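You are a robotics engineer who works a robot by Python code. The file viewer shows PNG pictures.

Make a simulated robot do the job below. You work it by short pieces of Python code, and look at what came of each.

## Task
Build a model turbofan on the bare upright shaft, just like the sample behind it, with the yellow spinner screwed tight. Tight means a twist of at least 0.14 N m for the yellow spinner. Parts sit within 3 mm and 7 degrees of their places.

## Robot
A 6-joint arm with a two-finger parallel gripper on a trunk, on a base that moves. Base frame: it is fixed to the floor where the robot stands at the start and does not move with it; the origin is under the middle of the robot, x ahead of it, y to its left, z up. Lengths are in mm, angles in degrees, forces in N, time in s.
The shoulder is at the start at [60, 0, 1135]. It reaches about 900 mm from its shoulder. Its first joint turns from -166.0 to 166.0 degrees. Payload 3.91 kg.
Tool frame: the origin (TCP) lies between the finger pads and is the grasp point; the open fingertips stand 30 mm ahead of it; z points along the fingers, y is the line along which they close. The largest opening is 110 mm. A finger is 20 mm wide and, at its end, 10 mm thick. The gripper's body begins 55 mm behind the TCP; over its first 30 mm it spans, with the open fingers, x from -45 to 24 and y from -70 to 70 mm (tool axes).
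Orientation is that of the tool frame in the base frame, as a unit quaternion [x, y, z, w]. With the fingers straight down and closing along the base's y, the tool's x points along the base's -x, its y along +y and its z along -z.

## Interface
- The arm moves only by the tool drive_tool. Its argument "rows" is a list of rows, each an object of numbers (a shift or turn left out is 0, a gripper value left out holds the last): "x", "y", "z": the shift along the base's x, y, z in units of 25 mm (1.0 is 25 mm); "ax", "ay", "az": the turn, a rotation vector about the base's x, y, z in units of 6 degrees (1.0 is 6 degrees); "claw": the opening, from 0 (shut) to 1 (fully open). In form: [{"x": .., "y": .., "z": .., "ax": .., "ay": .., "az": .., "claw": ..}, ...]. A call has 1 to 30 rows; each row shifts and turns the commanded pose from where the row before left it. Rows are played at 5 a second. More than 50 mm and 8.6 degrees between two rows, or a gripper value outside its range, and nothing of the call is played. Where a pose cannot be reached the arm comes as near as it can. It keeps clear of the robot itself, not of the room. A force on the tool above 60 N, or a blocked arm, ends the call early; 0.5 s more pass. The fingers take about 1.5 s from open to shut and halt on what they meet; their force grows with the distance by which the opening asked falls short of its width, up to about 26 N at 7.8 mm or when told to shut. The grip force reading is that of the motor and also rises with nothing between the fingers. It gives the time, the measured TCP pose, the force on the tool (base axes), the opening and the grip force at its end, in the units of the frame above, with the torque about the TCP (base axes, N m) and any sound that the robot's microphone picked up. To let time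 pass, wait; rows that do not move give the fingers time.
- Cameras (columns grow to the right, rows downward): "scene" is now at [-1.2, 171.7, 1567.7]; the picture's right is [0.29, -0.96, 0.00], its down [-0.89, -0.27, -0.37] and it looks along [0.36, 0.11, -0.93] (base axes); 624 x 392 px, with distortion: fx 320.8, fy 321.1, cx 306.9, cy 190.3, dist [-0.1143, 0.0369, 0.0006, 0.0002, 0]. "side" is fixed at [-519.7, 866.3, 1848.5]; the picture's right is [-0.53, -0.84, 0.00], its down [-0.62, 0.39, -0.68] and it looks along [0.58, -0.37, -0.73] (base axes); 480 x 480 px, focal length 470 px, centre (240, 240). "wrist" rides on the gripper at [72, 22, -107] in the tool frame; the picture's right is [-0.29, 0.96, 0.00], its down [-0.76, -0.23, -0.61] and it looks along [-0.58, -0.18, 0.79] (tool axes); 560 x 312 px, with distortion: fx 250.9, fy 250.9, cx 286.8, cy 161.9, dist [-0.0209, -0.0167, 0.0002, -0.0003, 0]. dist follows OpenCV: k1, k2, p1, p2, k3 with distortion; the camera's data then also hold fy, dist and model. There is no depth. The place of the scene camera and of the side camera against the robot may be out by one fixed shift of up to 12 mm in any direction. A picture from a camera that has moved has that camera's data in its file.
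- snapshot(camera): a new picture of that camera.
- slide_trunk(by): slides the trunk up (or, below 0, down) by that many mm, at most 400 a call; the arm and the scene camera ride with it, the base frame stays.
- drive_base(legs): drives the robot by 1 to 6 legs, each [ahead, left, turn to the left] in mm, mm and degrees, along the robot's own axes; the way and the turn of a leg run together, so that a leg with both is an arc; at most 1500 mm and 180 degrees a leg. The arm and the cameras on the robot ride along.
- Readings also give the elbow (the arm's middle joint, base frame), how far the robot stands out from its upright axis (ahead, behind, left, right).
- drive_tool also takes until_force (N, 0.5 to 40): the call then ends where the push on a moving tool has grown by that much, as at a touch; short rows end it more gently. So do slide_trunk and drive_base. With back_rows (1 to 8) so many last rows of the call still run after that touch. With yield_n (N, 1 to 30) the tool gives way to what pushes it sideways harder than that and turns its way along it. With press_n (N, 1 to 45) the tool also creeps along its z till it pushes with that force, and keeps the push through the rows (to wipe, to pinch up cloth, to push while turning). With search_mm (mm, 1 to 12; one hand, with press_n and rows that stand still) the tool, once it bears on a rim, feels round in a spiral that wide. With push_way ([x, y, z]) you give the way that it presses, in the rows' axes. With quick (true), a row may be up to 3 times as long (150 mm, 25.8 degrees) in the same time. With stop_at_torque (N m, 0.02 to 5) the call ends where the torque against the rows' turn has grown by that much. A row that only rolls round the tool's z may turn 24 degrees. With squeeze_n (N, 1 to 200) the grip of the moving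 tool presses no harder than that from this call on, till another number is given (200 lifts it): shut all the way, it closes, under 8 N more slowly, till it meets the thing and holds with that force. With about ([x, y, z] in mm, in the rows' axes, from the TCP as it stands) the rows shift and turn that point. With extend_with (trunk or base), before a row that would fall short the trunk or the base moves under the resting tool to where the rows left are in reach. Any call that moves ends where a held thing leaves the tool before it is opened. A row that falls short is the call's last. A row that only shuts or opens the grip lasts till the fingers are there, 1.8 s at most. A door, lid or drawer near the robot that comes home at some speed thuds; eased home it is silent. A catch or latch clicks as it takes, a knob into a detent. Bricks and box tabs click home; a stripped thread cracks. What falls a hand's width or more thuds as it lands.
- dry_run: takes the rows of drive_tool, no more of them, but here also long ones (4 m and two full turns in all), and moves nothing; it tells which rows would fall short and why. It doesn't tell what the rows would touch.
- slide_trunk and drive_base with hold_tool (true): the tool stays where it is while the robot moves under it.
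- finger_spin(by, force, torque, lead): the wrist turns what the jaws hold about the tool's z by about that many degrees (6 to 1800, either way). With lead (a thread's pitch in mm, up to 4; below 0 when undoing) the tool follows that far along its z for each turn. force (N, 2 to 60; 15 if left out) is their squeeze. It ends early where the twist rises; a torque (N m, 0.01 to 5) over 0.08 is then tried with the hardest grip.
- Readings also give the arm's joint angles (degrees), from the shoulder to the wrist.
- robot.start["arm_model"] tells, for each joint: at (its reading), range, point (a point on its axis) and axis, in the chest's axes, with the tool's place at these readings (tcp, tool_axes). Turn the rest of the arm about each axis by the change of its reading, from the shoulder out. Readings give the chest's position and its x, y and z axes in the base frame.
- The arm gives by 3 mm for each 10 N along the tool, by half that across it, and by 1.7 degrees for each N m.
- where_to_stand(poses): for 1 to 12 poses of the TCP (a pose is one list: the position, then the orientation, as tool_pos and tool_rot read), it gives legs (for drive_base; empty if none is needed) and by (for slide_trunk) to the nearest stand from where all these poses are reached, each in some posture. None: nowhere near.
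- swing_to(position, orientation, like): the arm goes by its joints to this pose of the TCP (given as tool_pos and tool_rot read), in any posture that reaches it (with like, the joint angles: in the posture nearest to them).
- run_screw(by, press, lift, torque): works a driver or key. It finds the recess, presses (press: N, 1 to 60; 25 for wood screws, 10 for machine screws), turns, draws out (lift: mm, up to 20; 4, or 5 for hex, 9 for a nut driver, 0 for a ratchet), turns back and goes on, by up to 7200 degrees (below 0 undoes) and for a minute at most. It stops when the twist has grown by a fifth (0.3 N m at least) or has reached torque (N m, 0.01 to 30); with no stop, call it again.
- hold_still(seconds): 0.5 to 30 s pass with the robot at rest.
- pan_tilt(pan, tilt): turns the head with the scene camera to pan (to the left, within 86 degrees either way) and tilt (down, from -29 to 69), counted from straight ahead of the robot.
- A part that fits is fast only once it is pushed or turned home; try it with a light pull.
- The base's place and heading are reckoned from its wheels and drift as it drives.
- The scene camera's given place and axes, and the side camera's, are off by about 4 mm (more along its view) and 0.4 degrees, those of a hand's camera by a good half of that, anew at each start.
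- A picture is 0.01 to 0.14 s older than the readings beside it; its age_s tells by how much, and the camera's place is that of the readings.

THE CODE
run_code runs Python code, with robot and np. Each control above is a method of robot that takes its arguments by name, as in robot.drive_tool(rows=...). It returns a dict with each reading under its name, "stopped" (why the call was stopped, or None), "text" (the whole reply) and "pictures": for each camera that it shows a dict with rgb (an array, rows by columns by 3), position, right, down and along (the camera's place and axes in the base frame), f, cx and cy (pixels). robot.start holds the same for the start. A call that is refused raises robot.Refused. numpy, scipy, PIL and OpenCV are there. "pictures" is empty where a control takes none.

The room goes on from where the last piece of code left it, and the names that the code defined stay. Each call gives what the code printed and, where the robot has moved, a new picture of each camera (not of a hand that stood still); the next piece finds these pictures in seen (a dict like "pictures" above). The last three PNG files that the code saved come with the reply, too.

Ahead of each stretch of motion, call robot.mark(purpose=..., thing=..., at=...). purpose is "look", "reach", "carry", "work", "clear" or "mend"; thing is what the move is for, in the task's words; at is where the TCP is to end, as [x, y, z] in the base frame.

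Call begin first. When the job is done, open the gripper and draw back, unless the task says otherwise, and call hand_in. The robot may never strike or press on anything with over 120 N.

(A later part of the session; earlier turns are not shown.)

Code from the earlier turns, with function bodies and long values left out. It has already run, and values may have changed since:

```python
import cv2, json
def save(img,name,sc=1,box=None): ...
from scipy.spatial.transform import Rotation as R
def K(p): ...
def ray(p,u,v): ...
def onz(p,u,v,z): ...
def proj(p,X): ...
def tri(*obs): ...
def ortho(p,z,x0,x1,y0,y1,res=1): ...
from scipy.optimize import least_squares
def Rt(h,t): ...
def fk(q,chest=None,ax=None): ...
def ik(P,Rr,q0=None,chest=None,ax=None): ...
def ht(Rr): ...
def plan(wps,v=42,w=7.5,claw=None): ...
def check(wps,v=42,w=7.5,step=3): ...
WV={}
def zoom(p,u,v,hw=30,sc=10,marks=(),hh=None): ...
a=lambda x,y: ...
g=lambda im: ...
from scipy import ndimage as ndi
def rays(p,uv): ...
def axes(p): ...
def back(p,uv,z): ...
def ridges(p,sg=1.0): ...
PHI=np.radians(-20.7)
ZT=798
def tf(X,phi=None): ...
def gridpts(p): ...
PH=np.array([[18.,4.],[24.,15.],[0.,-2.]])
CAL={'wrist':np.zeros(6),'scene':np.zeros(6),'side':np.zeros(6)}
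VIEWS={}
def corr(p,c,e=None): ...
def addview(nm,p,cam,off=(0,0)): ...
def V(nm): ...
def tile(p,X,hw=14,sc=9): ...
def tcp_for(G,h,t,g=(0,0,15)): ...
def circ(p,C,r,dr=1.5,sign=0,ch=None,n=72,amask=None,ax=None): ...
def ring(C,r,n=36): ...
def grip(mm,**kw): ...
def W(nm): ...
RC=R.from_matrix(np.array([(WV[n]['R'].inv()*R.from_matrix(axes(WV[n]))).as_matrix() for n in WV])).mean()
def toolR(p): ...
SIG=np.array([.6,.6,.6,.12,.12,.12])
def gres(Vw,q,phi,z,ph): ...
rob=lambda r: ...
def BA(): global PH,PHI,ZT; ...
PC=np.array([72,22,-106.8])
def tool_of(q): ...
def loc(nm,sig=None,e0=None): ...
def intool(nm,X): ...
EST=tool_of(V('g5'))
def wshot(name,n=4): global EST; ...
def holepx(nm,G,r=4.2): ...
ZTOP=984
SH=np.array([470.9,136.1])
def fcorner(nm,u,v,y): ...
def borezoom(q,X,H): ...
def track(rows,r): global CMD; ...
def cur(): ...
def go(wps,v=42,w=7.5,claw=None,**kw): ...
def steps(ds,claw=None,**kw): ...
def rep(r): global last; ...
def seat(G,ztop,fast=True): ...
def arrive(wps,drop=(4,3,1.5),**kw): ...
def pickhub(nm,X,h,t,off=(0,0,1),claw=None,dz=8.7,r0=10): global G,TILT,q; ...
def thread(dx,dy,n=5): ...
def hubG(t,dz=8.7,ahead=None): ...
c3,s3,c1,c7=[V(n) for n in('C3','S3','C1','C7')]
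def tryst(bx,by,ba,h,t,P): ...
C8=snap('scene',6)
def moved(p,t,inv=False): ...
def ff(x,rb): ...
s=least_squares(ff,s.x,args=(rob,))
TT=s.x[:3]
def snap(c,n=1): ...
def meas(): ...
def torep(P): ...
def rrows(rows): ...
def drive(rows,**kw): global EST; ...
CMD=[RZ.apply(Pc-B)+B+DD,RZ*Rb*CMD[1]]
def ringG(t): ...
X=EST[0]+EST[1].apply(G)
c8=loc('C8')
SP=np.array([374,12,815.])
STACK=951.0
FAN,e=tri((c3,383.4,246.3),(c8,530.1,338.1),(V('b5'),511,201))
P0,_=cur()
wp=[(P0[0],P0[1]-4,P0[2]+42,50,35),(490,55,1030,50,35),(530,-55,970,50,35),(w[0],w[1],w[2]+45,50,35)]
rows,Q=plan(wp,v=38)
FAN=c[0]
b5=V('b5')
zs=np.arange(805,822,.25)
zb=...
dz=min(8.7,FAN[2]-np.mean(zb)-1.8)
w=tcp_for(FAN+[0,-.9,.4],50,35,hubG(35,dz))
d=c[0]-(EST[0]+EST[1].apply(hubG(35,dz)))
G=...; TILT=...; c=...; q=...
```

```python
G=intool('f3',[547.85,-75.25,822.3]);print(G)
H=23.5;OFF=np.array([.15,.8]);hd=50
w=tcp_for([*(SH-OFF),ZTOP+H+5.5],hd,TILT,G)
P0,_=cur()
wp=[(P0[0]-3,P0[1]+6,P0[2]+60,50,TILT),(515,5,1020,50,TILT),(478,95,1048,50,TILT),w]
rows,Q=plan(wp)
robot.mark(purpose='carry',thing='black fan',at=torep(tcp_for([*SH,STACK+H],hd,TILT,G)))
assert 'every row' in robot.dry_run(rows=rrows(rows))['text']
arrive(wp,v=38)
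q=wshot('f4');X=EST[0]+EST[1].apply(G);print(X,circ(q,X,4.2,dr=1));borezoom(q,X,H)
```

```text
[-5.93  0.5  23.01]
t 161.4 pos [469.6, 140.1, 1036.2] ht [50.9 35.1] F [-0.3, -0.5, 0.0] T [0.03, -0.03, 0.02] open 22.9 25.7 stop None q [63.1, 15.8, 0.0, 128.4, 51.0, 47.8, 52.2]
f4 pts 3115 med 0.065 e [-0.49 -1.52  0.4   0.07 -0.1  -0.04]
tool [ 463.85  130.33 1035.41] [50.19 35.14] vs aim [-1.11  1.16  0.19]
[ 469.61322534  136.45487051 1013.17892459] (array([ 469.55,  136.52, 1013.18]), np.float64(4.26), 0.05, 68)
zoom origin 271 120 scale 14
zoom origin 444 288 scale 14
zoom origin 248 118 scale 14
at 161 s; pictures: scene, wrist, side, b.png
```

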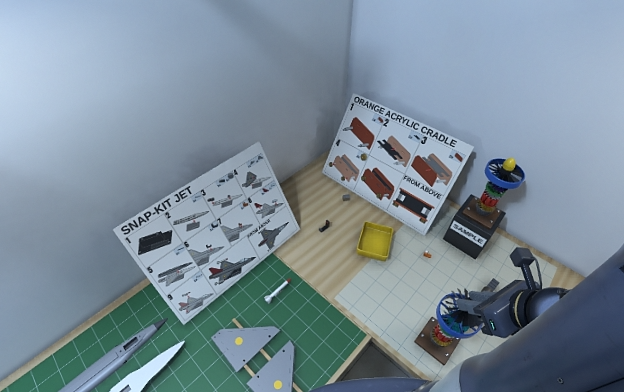

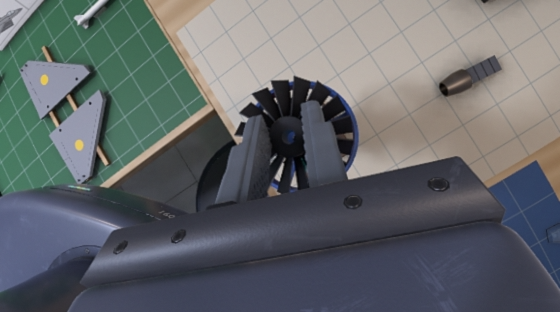

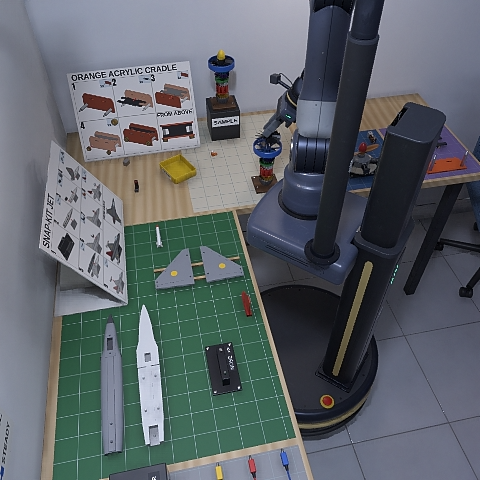

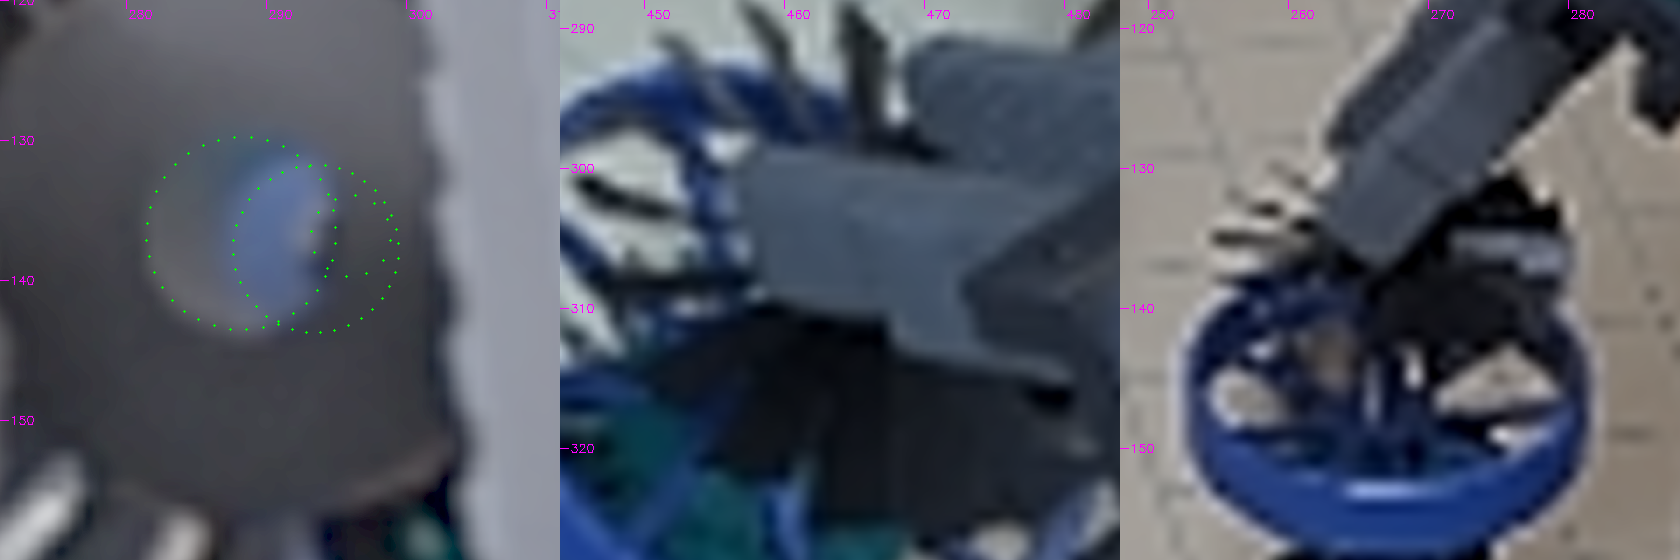

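```python
r=steps([(.55,-.25,-2.5)]+[(0,0,-3)]*4+[(0,0,-4.5)]*4+[(0,0,-3)]+[(0,0,-1.5)]*4,until_force=6)
q=wshot('f5');X=EST[0]+EST[1].apply(G);print(X)
# spinner: fit a body of revolution to its outlines
f3,g1,r1=V('f3'),V('g1'),V('r1')
print('tip',tri((g1,47.3,47.2),(r1,33.6,306.8),(f3,62.5,258.5)))
save(g(zoom(f3,84,250,30,14)),'a.png')
```

```text
t 164.8 pos [469.2, 138.9, 998.4] ht [50.9 35.1] F [-0.3, -0.4, 0.7] T [0.02, -0.01, 0.02] open 22.9 27.0 stop stopped in row 14: the force on the tool changed by as much as was asked; the commanded pose now lies on the row's line, as far along as the tool got q [63.2, 24.0, 0.0, 129.6, 58.6, 42.4, 41.4]
f5 pts 2766 med 0.061 e [-0.64 -0.71  1.32  0.06 -0.01 -0.  ]
tool [464.78 129.53 997.64] [50.18 35.14] vs aim [-0.72  0.6  -0.77]
[470.55231938 135.64820409 975.40699598]
tip (array([371.7,   9.5, 827.6]), [0.5, 0.6, 0.8])
zoom origin 54 220 scale 14
at 165 s; pictures: scene, wrist, side, a.png
```

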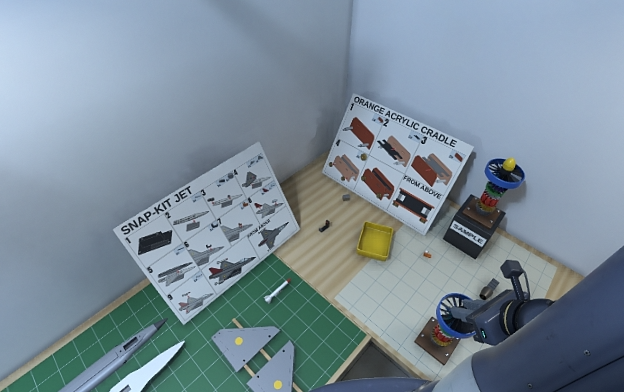

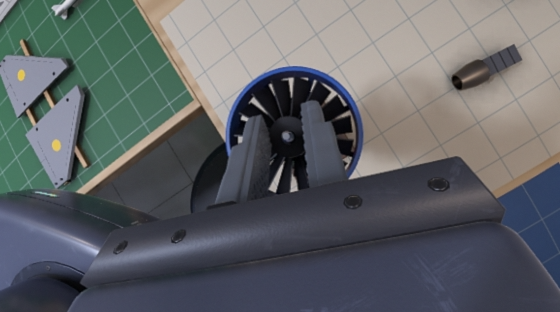

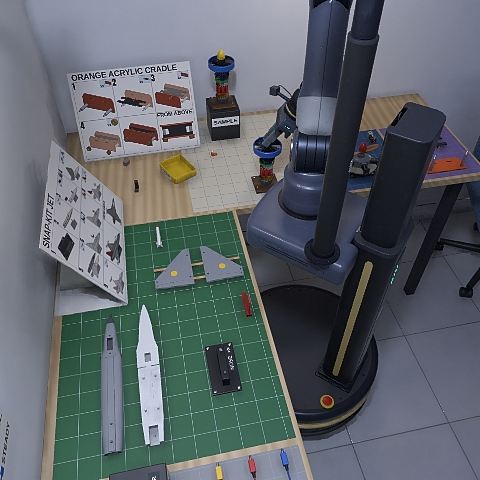

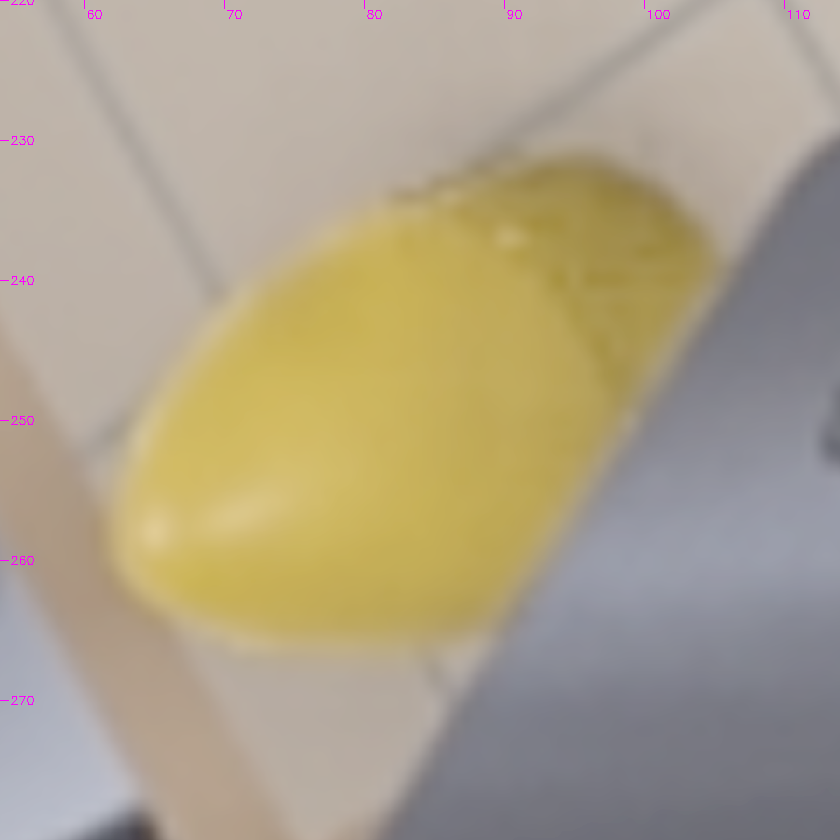

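```python
STACK=975.3;SP=np.array([371.7,9.5,799.6])
r5=V('r5');dv=r5['position'][:2]-SH;a0=np.arctan2(dv[1],dv[0])
zs=np.arange(986,968,-.025);an=a0+np.linspace(-1.2,1.2,240)
P=np.array([[SH[0]+3*np.cos(a_),SH[1]+3*np.sin(a_),z] for z in zs for a_ in an]);uv=proj(r5,P).reshape(len(zs),len(an),2).astype(np.float32)
U=cv2.remap(r5['rgb'],uv[...,0],uv[...,1],cv2.INTER_CUBIC)
pr=U[(zs<982.5)&(zs>976)].astype(float).mean(2)[:,60:180].mean(1);pr-=ndi.gaussian_filter1d(pr,30);ps=np.arange(.4,2.5,.01)
A=[abs((pr*np.exp(2j*np.pi*np.arange(len(pr))*.025/p_)).sum()) for p_ in ps];print('pitch',ps[np.argmax(A)])
save(np.hstack([zoom(r5,172,35,45,8),U]),'a.png')
w=[SP[0],SP[1],831.5,20,0];P0,_=cur()
wp=[(P0[0]-3,P0[1]-6,P0[2]+28,50,34),(425,55,1025,36,18),(378,12,950,22,2),(w[0],w[1],w[2]+50,20,0)]
check(wp,step=1);print(robot.dry_run(rows=rrows(plan(wp+[w])[0]))['text'])
print(ik([*SH,1010],Rt(105,0)))
```

```text
pitch 1.0200000000000005
zoom origin 127 -10 scale 8
11 rows
[ 465.  127. 1013.   50.   35.] [ 66.2  20.6   0.  129.   53.6  45.1  45.5] 0.0
[ 457.  111. 1026.   49.   32.] [ 67.8  16.7   0.  127.9  46.3  46.3  53. ] 0.0
[ 446.   89. 1026.   44.   27.] [ 69.8  15.    0.  127.6  40.   44.1  60.7] 0.0
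[ 434.   69. 1026.   40.   22.] [ 71.2  13.8   0.  127.2  33.4  42.1  69.1] 0.0
[ 422.   51. 1024.   35.   17.] [ 72.1  13.    0.  126.8  26.1  40.6  78.3] 0.0
[ 408.   36. 1012.   31.   12.] [ 72.8  14.6   0.  127.2  19.3  37.2  86.9] 0.0
[393.  23. 989.  26.   7.] [ 73.3  18.8   0.  127.8  12.2  32.1  95.7] 0.0
[379.  13. 956.  22.   2.] [ 73.7  25.8   0.  128.3   5.3  25.1 104.7] 0.0
[374.  10. 919.  21.   1.] [ 73.6  34.1   0.  128.5   1.9  17.2 109.5] 0.0
[372.  10. 894.  20.   0.] [ 73.6  39.9   0.  128.1   0.3  12.  111.6] 0.0
[372.   9. 882.  20.  -0.] [ 73.6  42.8   0.  127.7  -0.1   9.5 112. ] 0.0
every row is in reach
every row is in reach
(array([ 38.2,  17.4,   0. , 122.5,  -0.1,  40. ,  62.3]), 0.0)
at 165 s; pictures: scene, wrist, side, a.png
```

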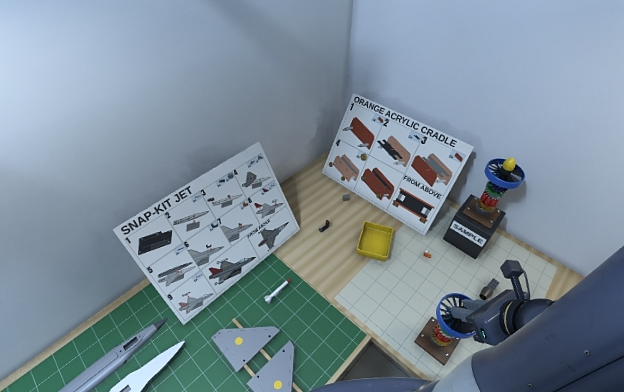

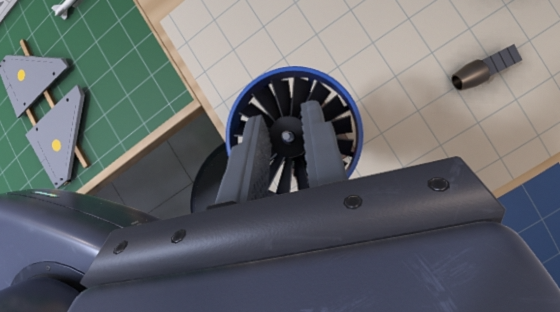

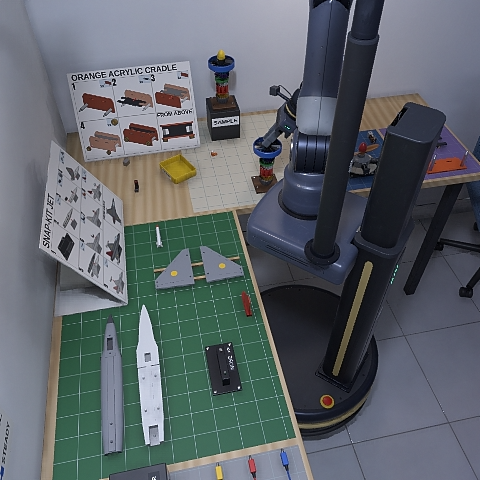

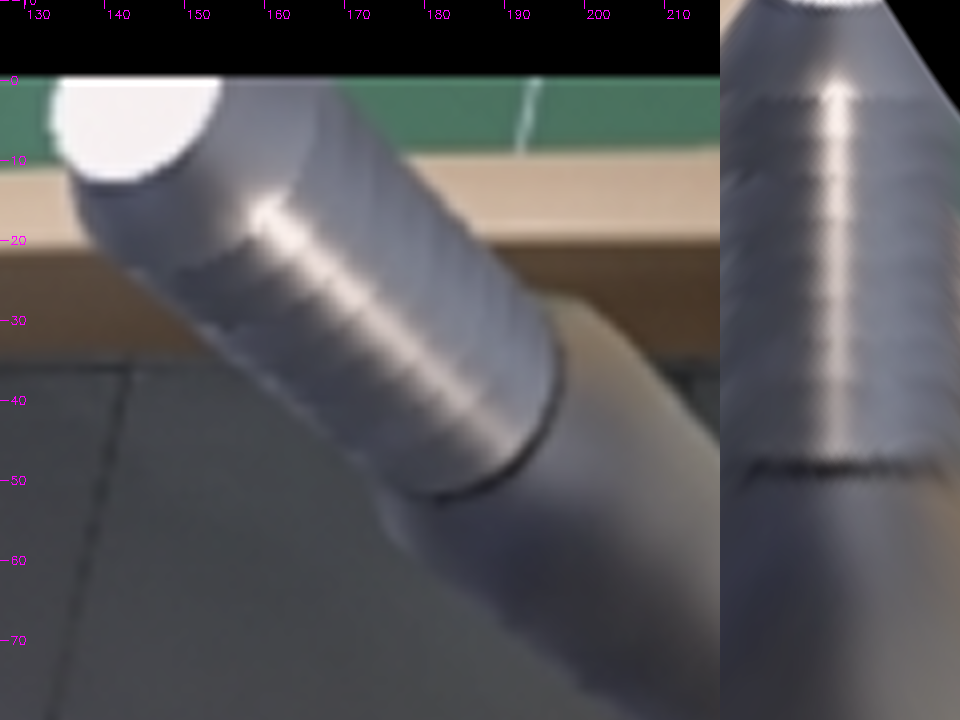

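```python
robot.mark(purpose='clear',thing='black fan',at=torep(CMD[0]))
grip(42)
robot.mark(purpose='reach',thing='yellow spinner',at=torep(w))
go(wp,v=38)
q=wshot('y1')
def spmarks(q,S): return proj(q,np.r_[ring(S,13),ring(S+[0,0,9],13),[S+[0,0,28.5]]])
save(zoom(q,280,156,280,3,hh=156,marks=spmarks(q,SP)),'a.png')
print(circ(q,SP,13,dr=2,ch=[0,0,1],sign=1,amask=lambda a:(a<75)|(a>295)))
u,v=proj(q,SP+[0,0,10])[0];save(zoom(q,u,v,30,12,marks=spmarks(q,SP)),'b.png')
```

```text
t 165.6 pos [469.3, 138.8, 998.2] ht [50.9 35.1] F [-0.06, 0.02, 0.19] T [0.0, -0.01, -0.01] open 42.1 0.0 stop None q [63.2, 24.0, 0.0, 129.5, 58.7, 42.4, 41.3]
t 168.1 pos [377.8, 18.0, 881.3] ht [21.   0.3] F [-0.6, -0.8, 0.3] T [0.02, 0.03, -0.01] open 42.1 0.0 stop None q [71.3, 42.8, 0.0, 128.0, 2.0, 9.3, 111.3]
y1 pts 1310 med 0.07 e [ 0.11  0.5   1.11 -0.09  0.07 -0.17]
tool [371.31  10.84 880.95] [20.32  0.13] vs aim [-0.39  1.34 -0.55]
zoom origin 0 0 scale 3
(array([373.33,   8.58, 799.6 ]), np.float64(12.59), 0.09, 26)
zoom origin 257 66 scale 12
at 168 s; pictures: scene, wrist, side, a.png, b.png
```

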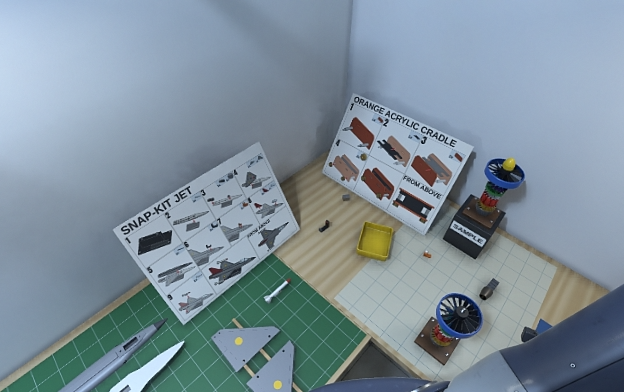

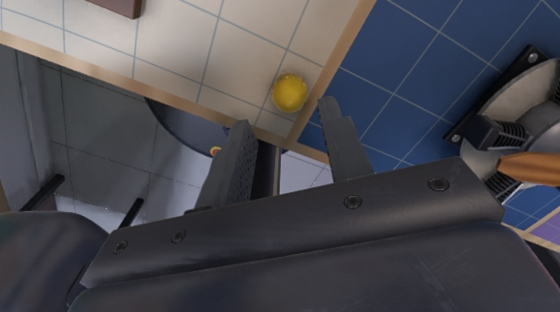

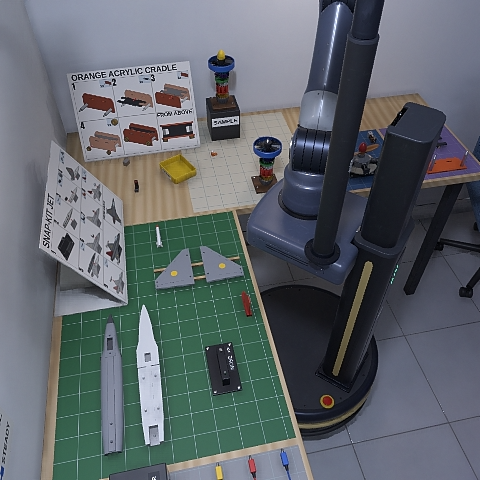

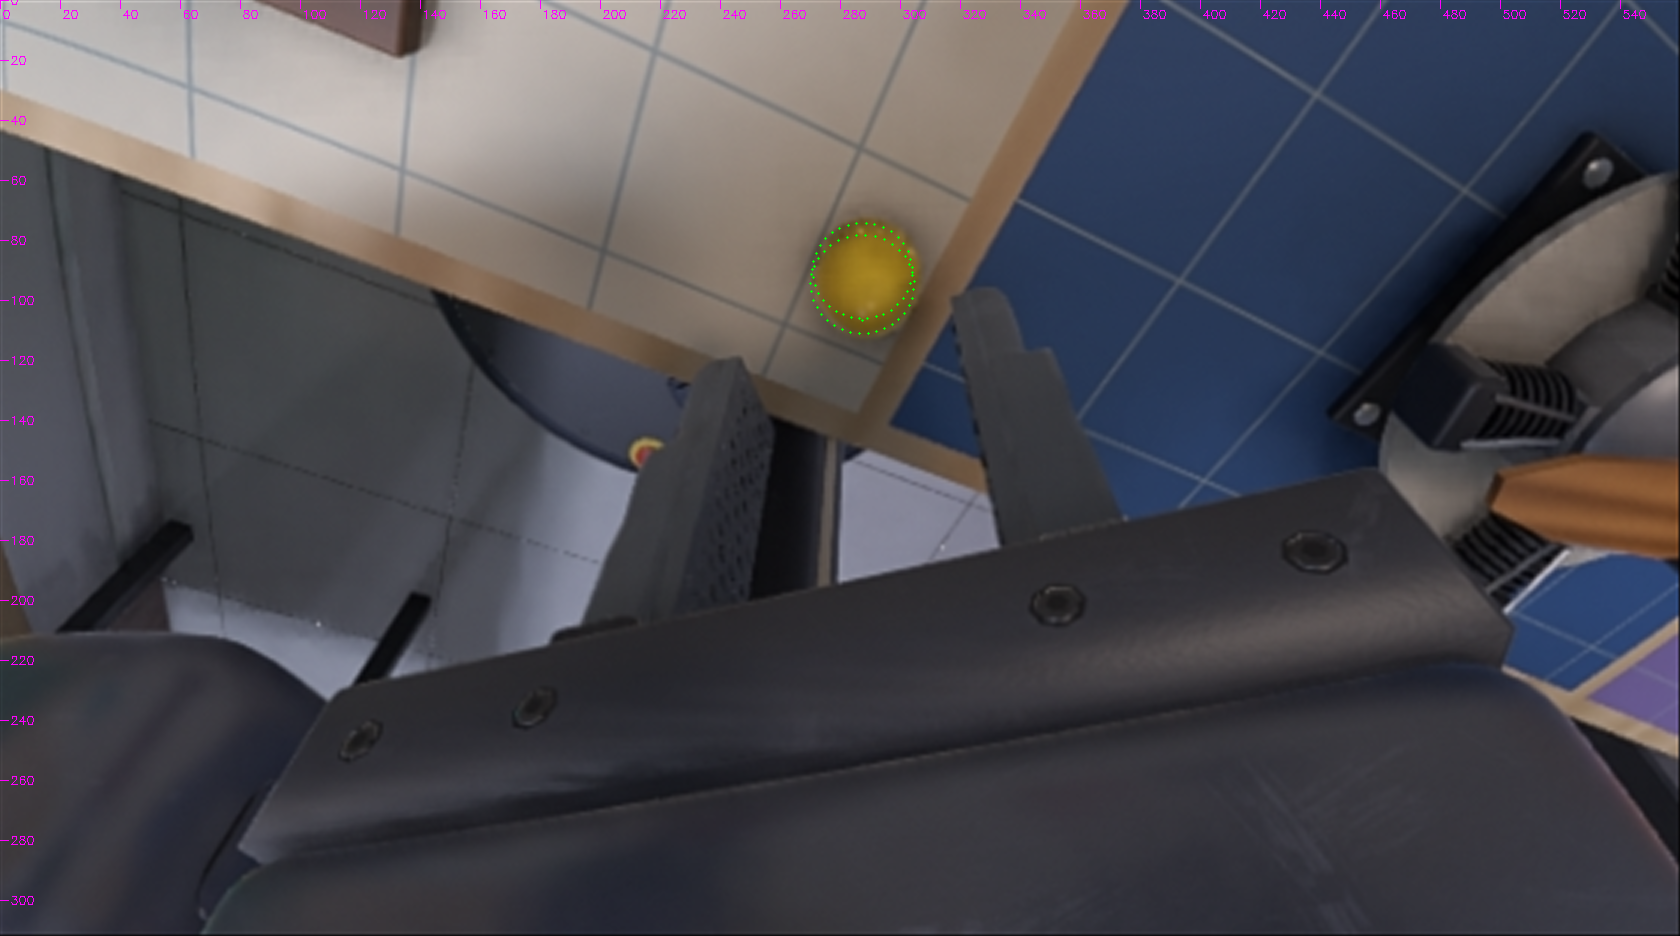

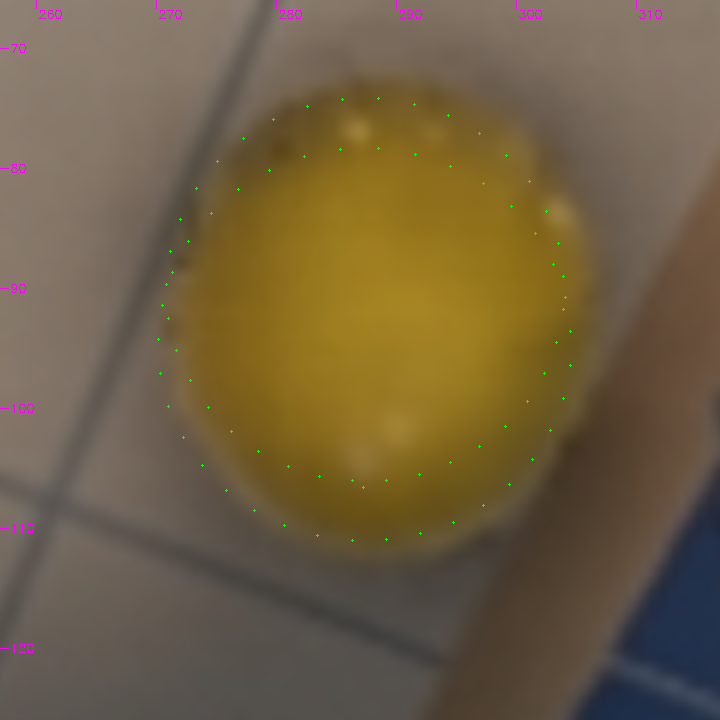

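```python
from scipy.spatial import ConvexHull
def sp_pts(S,sh,Rr=None):
    r,hb,Ht,a_,b_=sh;s=np.linspace(0,.999,16);zz=np.r_[0,hb+s*(Ht-hb)];rr=np.r_[r,r*(1-s**a_)**b_]
    P=np.concatenate([ring([0,0,z],x,48) for z,x in zip(zz,rr)])
    return (P if Rr is None else Rr.apply(P))+S
def sp_edges(p,S,sh,bad=None):
    uv=proj(p,sp_pts(S,sh));hl=ConvexHull(uv);Vt=uv[hl.vertices];Vt=np.r_[Vt,Vt[:1]];L=np.r_[0,np.cumsum(np.linalg.norm(np.diff(Vt,axis=0),axis=1))]
    t=np.linspace(0,L[-1],80,endpoint=False);E=np.c_[np.interp(t,L,Vt[:,0]),np.interp(t,L,Vt[:,1])];N=hl.equations[np.argmax(E@hl.equations[:,:2].T+hl.equations[:,2],1),:2]
    k=np.linspace(-4,4,41);U=E[:,None]+N[:,None]*k[None,:,None];im=p['rgb'].astype(float)
    I=np.stack([ndi.map_coordinates(im[...,c],[U[...,1],U[...,0]],order=3) for c in range(3)],-1)
    Y=(I[...,0]+I[...,1])/2-I[...,2];j=np.argmin(np.gradient(Y,axis=1),1);out=U[np.arange(80),j];ok=(j>2)&(j<38)&(Y[:,0]-Y[:,-1]>25)&(out[:,1]<308)
    if bad: ok&=~bad(out[:,0],out[:,1])
    return out[ok]
def sp_res(p,E,S,sh,Rr=None):
    eq=ConvexHull(proj(p,sp_pts(S,sh,Rr))).equations;return (E@eq[:,:2].T+eq[:,2]).max(1)
sh=np.array([13,9,29,2,.6]);S=np.array([372.6,8.6,799.6])
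body=lambda u,v:(u>(111-(v-230)*.57)-3)&(v>225)
vs=[(V('y1'),None),(V('f3'),body),(V('r1'),body),(V('g1'),None)]
for it in range(3):
    Es=[sp_edges(p,S,sh,b_) for p,b_ in vs]
    s=least_squares(lambda x:np.concatenate([sp_res(p,E,np.r_[x[:2],799.6],x[2:]) for (p,_),E in zip(vs,Es)]+[[(x[3]-9)*.5]]),np.r_[S[:2],sh],loss='cauchy',f_scale=.4,diff_step=1e-4)
    S[:2]=s.x[:2];sh=s.x[2:]
print(s.x.round(2),[len(E) for E in Es],np.median(abs(s.fun)))
SP=S.copy()
w=tcp_for(SP+[0,-1.0,.4],20,0,(0,.5,31.7));print(np.round(w,1))
arrive([w],v=20)
q=wshot('y2')
def sp_fit(nm,S,bad=None):
    q=V(nm);S=np.array(S,float)
    for it in range(3):
        E=sp_edges(q,S,sh,bad);s=least_squares(lambda x:sp_res(q,E,np.r_[x,S[2]],sh),S[:2],loss='cauchy',f_scale=.4,diff_step=1e-4);S[:2]=s.x
    print('spinner',S.round(2),len(E),np.median(abs(s.fun)).round(2),'in tool',intool(nm,S))
    u,v=proj(q,S+[0,0,10])[0];uv=proj(q,sp_pts(S,sh));save(g(zoom(q,u,v,55,8,marks=uv[ConvexHull(uv).vertices])),'a.png');return S
sp_fit('y2',SP)
```

```text
code68:4: RuntimeWarning: divide by zero encountered in power
  r,hb,Ht,a_,b_=sh;s=np.linspace(0,.999,16);zz=np.r_[0,hb+s*(Ht-hb)];rr=np.r_[r,r*(1-s**a_)**b_]
code68:4: RuntimeWarning: invalid value encountered in power
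  r,hb,Ht,a_,b_=sh;s=np.linspace(0,.999,16);zz=np.r_[0,hb+s*(Ht-hb)];rr=np.r_[r,r*(1-s**a_)**b_]
code16:18: RuntimeWarning: invalid value encountered in multiply
  def ring(C,r,n=36): an=np.linspace(0,2*np.pi,n,endpoint=False);return np.array(C)+r*np.c_[np.cos(an),np.sin(an),0*an]
code2:17: RuntimeWarning: invalid value encountered in matmul
  C=np.stack([X@p['right'],X@p['down'],X@p['along']],1)
Traceback (most recent call last):
  File "code68", line 22, in <module>
    s=least_squares(lambda x:np.concatenate([sp_res(p,E,np.r_[x[:2],799.6],x[2:]) for (p,_),E in zip(vs,Es)]+[[(x[3]-9)*.5]]),np.r_[S[:2],sh],loss='cauchy',f_scale=.4,diff_step=1e-4)
  File "code68", line 22, in <lambda>
    s=least_squares(lambda x:np.concatenate([sp_res(p,E,np.r_[x[:2],799.6],x[2:]) for (p,_),E in zip(vs,Es)]+[[(x[3]-9)*.5]]),np.r_[S[:2],sh],loss='cauchy',f_scale=.4,diff_step=1e-4)
                                             ~~~~~~^^^^^^^^^^^^^^^^^^^^^^^^^^^^^^
  File "code68", line 16, in sp_res
    eq=ConvexHull(proj(p,sp_pts(S,sh,Rr))).equations;return (E@eq[:,:2].T+eq[:,2]).max(1)
       ~~~~~~~~~~^^^^^^^^^^^^^^^^^^^^^^^^^
ValueError: Points cannot contain NaN
at 168 s; pictures: none, as the robot has not moved
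```

```python
sh=np.array([13,9,29,2,.6]);S=np.array([372.6,8.6,799.6])
for it in range(3):
    Es=[sp_edges(p,S,sh,b_) for p,b_ in vs]
    s=least_squares(lambda x:np.concatenate([sp_res(p,E,np.r_[x[:2],799.6],x[2:]) for (p,_),E in zip(vs,Es)]+[[(x[3]-9)*.5]]),np.r_[S[:2],sh],loss='cauchy',f_scale=.4,bounds=([365,0,11,5,25,1,.3],[380,16,15,14,35,4,1.3]))
    S[:2]=s.x[:2];sh=s.x[2:]
print(s.x.round(2),[len(E) for E in Es],np.median(abs(s.fun)))
SP=S.copy()
def sp_fit(nm,S,bad=None):
    q=V(nm);S=np.array(S,float)
    for it in range(3):
        E=sp_edges(q,S,sh,bad);s=least_squares(lambda x:sp_res(q,E,np.r_[S[:2]+x,S[2]],sh),[0,0],loss='cauchy',f_scale=.4);S[:2]+=s.x
    print('spinner',S.round(2),len(E),np.median(abs(s.fun)).round(2),'in tool',intool(nm,S))
    u,v=proj(q,S+[0,0,10])[0];uv=proj(q,sp_pts(S,sh));save(g(zoom(q,u,v,55,8,marks=uv[ConvexHull(uv).vertices])),'a.png');return S
sp_fit('y1',SP)
```

```text
[372.92   8.51  12.74   9.17  28.87   1.66   0.7 ] [75, 54, 40, 73] 0.20528350494632264
spinner [373.01   8.45 799.6 ] 75 0.38 in tool [ 0.57  3.21 81.34]
zoom origin 234 39 scale 8
at 168 s; pictures: a.png
```

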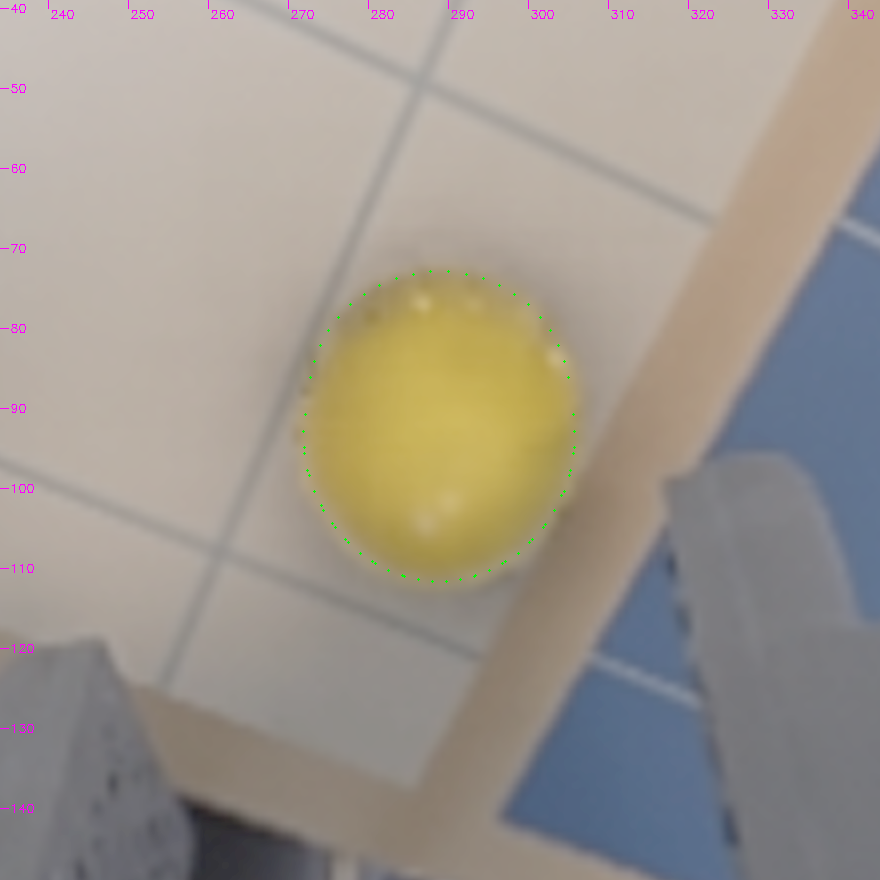

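```python
names=list(WV);names=[n for n in names[:names.index('b1')] if len(VIEWS[n]['idx'])>150]
sub={}
for n in names:
    v=VIEWS[n];k=np.arange(0,len(v['idx']),max(1,len(v['idx'])//300));sub[n]={**v,**{a_:v[a_][k] for a_ in('idx','ax','m','d')}}
from scipy.sparse import lil_matrix
def f(x):
    E=x[14:].reshape(-1,6)
    return np.concatenate([rob(gres(sub[n],corr(sub[n]['p'],x[8:14],e),np.radians(x[0]),x[1],x[2:8].reshape(3,2)))*1.5 for n,e in zip(names,E)]+[(E/SIG).ravel(),x[8:14]/[1.5,1.5,2,.3,.3,.3]])
x0=np.r_[np.degrees(PHI),ZT,PH.ravel(),CAL['wrist'],np.concatenate([VIEWS[n]['e'] for n in names])]
s=least_squares(f,x0,max_nfev=8);sd=np.sqrt(np.diag(np.linalg.inv(s.jac.T@s.jac)))
print(x0[:14].round(2));print(s.x[:14].round(2));print(sd[:14].round(2))
def cam_in_tool(c): return PC+RC.apply(c[:3]),RC*R.from_rotvec(np.radians(c[3:]))
(Pn,Rn),(Po,Ro)=cam_in_tool(s.x[8:14]),cam_in_tool(CAL['wrist'])
AX=Po+(Ro*Rn.inv()).apply(np.array([0,0,31.7])-Pn);print('true axis point in my tool frame',AX)
```

```text
[-20.73 799.6   22.08   3.76  27.05  13.48   2.35  -1.33   1.08  -0.3   -1.75  -0.44   0.09  -0.1 ]
[-20.83 800.34  21.54   3.57  26.6   13.38   1.63  -1.4    0.72   0.7   -2.5   -0.4    0.06  -0.04]
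[0.02 0.59 0.19 0.19 0.21 0.2  0.2  0.19 0.26 0.25 0.58 0.02 0.02 0.03]
true axis point in my tool frame [ 0.12413443  0.46650535 32.85465265]
at 168 s; pictures: none, as the robot has not moved
```

```python
GS=np.array([.15,.5,32.2])
w=tcp_for(SP+[0,-1.0,.4],20,0,GS);print(np.round(w,1))
arrive([w],v=20)
q=wshot('y2');S=sp_fit('y2',SP);print(np.degrees(EST[1].as_matrix()[:2,2]).round(2))
```

```text
[372.6   7.9 832.2  20.    0. ]
t 169.8 pos [378.6, 16.8, 831.7] ht [21.   0.2] F [-1.3, -0.3, -0.1] T [0.01, 0.0, 0.0] open 42.1 0.0 stop None q [71.3, 54.0, 0.0, 125.2, 10.7, 1.0, 102.5]
y2 pts 1217 med 0.069 e [-0.5   0.52 -0.16  0.02  0.11 -0.08]
tool [372.29   9.08 831.71] [20.33 -0.05] vs aim [-0.32  1.15 -0.49]
spinner [373.05   8.68 799.6 ] 76 0.4 in tool [ 0.6   0.78 32.1 ]
zoom origin 230 73 scale 8
[-0.13  0.21]
at 170 s; pictures: scene, wrist, side, a.png
```

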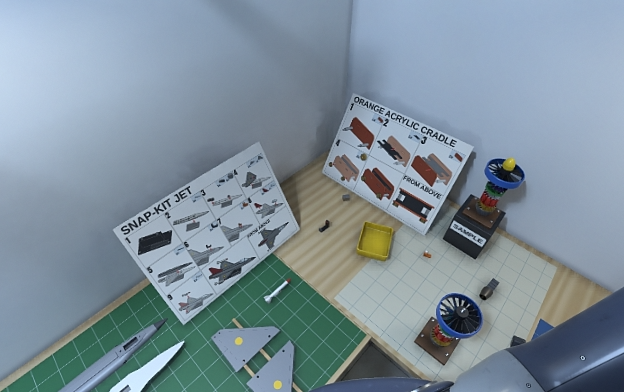

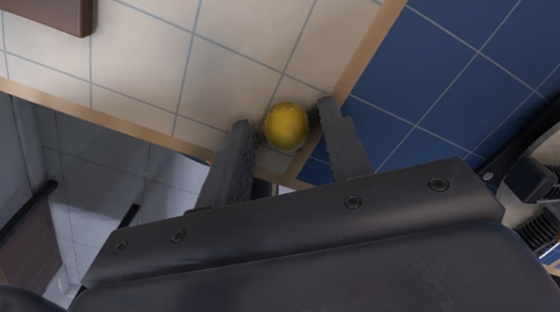

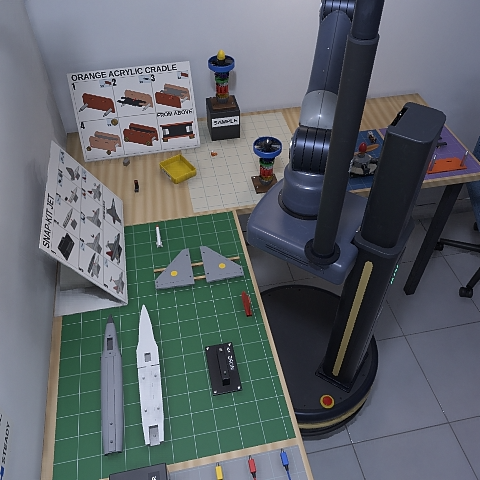

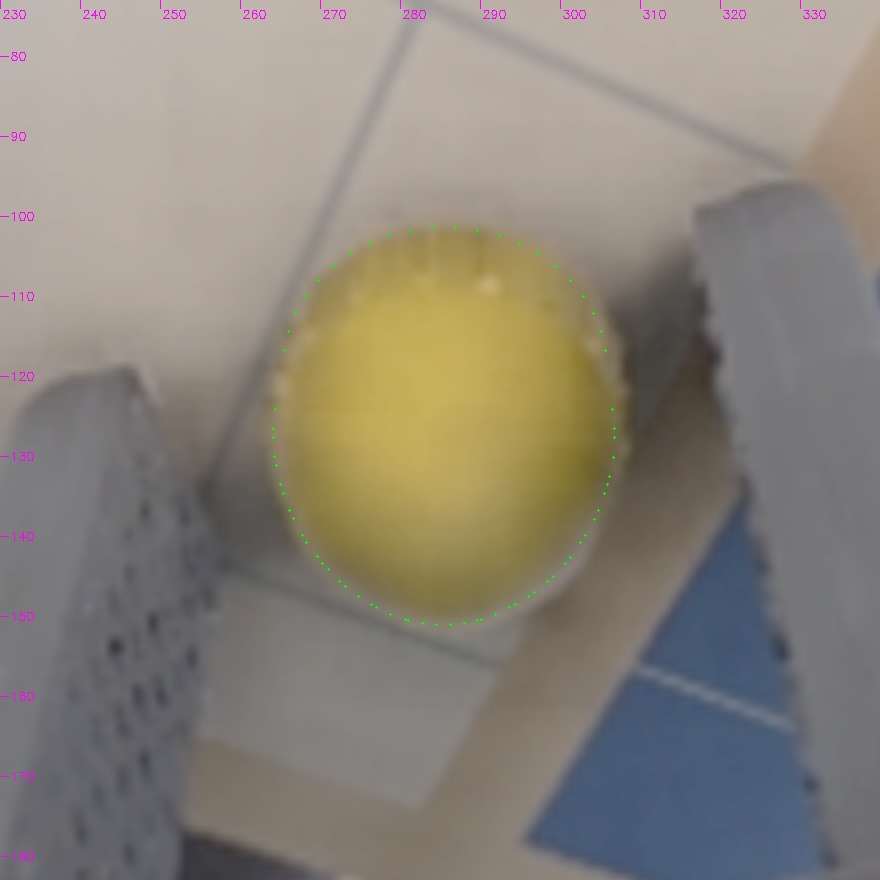

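```python
grip(0)
q=wshot('y3');S=sp_fit('y3',SP,lambda u,v:(u>298)|(u<268));G=intool('y3',S)
hd=105;w=tcp_for([*(SH-[0,.8]),ZTOP+5],hd,0,G);P0,_=cur()
wp=[(P0[0],P0[1],P0[2]+70,20,0),(385,25,1000,38,0),(440,95,1042,82,0),w]
check(wp,step=1);print(robot.dry_run(rows=rrows(plan(wp)[0]))['text'])
```

```text
t 170.6 pos [378.6, 16.9, 831.4] ht [20.7  0.1] F [-0.07, 0.04, 0.03] T [0.03, 0.04, 0.0] open 24.9 25.8 stop None q [71.3, 54.1, 0.0, 125.2, 11.1, 0.9, 102.5]
y3 pts 1216 med 0.068 e [-0.19 -0.16  0.72 -0.03  0.08 -0.06]
tool [372.35   9.16 831.4 ] [20.   -0.06] vs aim [ 0.06  0.08 -0.31]
spinner [372.71   8.73 799.6 ] 30 0.24 in tool [ 0.23  0.67 31.79]
zoom origin 230 74 scale 8
16 rows
[373.   8. 848.  20.   0.] [ 73.7  50.4   0.  126.   -0.2   3.6 112.1] 0.0
[373.   8. 880.  20.   0.] [ 73.7  43.1   0.  127.4  -0.1   9.4 112. ] 0.0
[373.   9. 920.  21.   0.] [ 73.5  33.9   0.  128.3  -0.   17.7 111.2] 0.0
[377.  14. 959.  27.   0.] [ 72.   25.    0.  128.3  -0.   26.6 106.9] 0.0
[382.  21. 989.  34.   0.] [ 70.2  18.6   0.  127.6  -0.   33.7 101.6] 0.0
[ 388.   28. 1005.   41.    0.] [ 67.9  15.2   0.  127.1  -0.   37.6  96.8] 0.0
[ 395.   38. 1016.   48.    0.] [ 65.1  13.    0.  126.6  -0.   40.3  92.5] 0.0
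[ 404.   49. 1026.   55.    0.] [ 61.8  11.3   0.  126.   -0.   42.6  88.6] 0.0
[ 413.   61. 1033.   62.    0.] [ 58.4  10.2   0.  125.3  -0.   44.4  85. ] 0.0
[ 423.   73. 1038.   69.    0.] [ 54.8   9.6   0.  124.6  -0.1  45.7  81.4] 0.0
[ 433.   86. 1041.   77.    0.] [ 51.3   9.5   0.  123.9  -0.1  46.5  77.8] 0.0
[ 442.   98. 1042.   84.    0.] [ 47.9   9.9   0.  123.3  -0.1  46.7  74. ] 0.0
[ 451.  110. 1038.   91.    0.] [ 44.7  11.1   0.  122.8  -0.1  46.   70.1] 0.0
[ 461.  122. 1031.   98.    0.] [ 41.5  13.    0.  122.5  -0.1  44.4  66.2] 0.0
[ 467.  131. 1024.  103.    0.] [ 39.5  14.7   0.  122.2  -0.1  43.1  63.5] 0.0
[ 470.  135. 1021.  105.    0.] [ 38.4  15.5   0.  122.   -0.1  42.4  62.2] 0.0
every row is in reach
every row is in reach
at 171 s; pictures: scene, wrist, side, a.png
```

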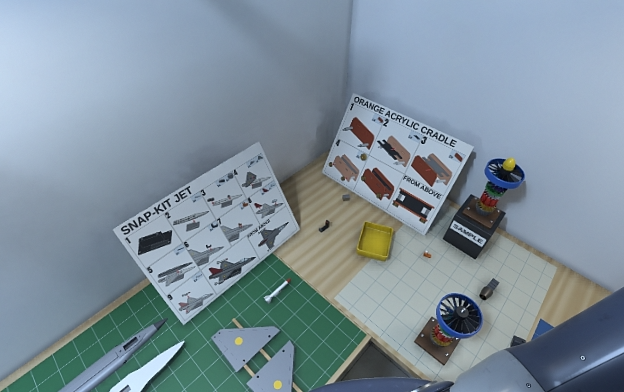

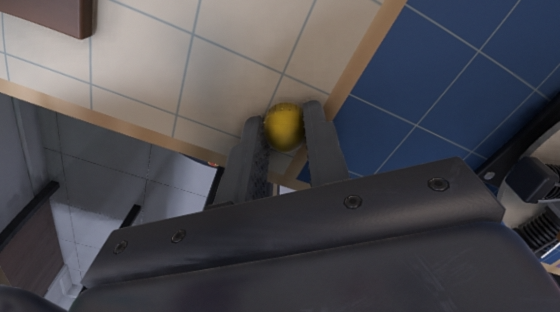

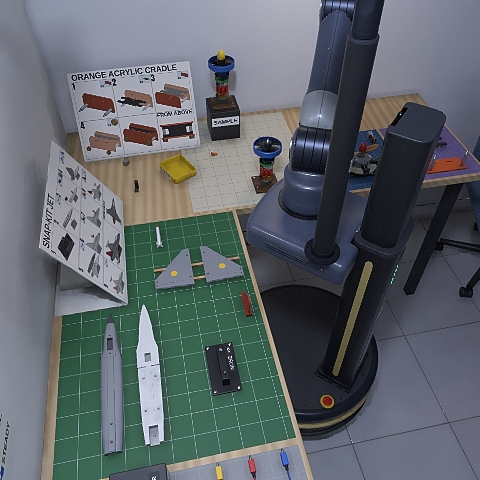

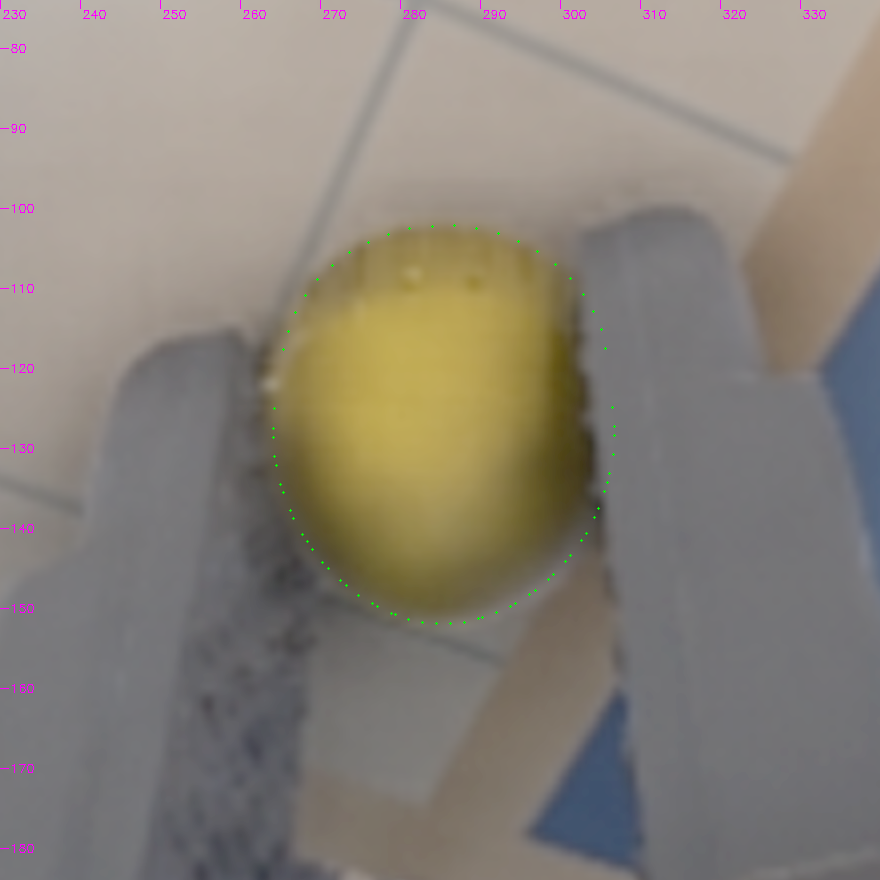

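```python
G=np.array([.25,.5,31.8])
robot.mark(purpose='carry',thing='yellow spinner',at=torep(tcp_for([*SH,981],hd,0,G)))
arrive(wp,v=40)
q=wshot('y4');X=EST[0]+EST[1].apply(G);print(X,np.degrees(EST[1].as_matrix()[:2,2]).round(2))
S=sp_fit('y4',X,lambda u,v:(u>298)|(u<268))
print('fan hub',circ(q,[*SH,STACK],12.5,dr=1.2,amask=lambda a:(a>20)&(a<160)),'ring',circ(q,[*SH,965],45.7,dr=1.5,amask=lambda a:(a>10)&(a<170)))
save(np.hstack([g(tile(corr(snap('scene',4),CAL['scene']),X,24,14)),g(tile(corr(snap('side',4),CAL['side']),X,24,14))]),'b.png')
```

```text
t 174.8 pos [473.2, 145.4, 1020.2] ht [105.7   0.2] F [0.1, 0.6, -0.2] T [0.03, -0.02, -0.02] open 24.9 25.8 stop None q [36.5, 16.0, 0.0, 121.6, 0.3, 42.4, 63.2]
y4 pts 1433 med 0.081 e [-1.63  0.57  0.05 -0.12  0.01 -0.02]
tool [ 469.39  135.63 1019.77] [105.     0.02] vs aim [-0.93  0.73 -1.02]
[469.88528686 136.03448258 987.96794753] [0.14 0.06]
spinner [469.75 136.5  987.97] 39 0.83 in tool [ 0.74  0.49 31.8 ]
zoom origin 230 74 scale 8
fan hub (array([471.09, 136.58, 975.3 ]), np.float64(12.15), 0.29, 21) ring (array([471.13, 137.04, 965.  ]), np.float64(45.46), 0.07, 32)
zoom origin 440 284 scale 14
zoom origin 244 114 scale 14
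at 175 s; pictures: scene, wrist, side, a.png, b.png
```

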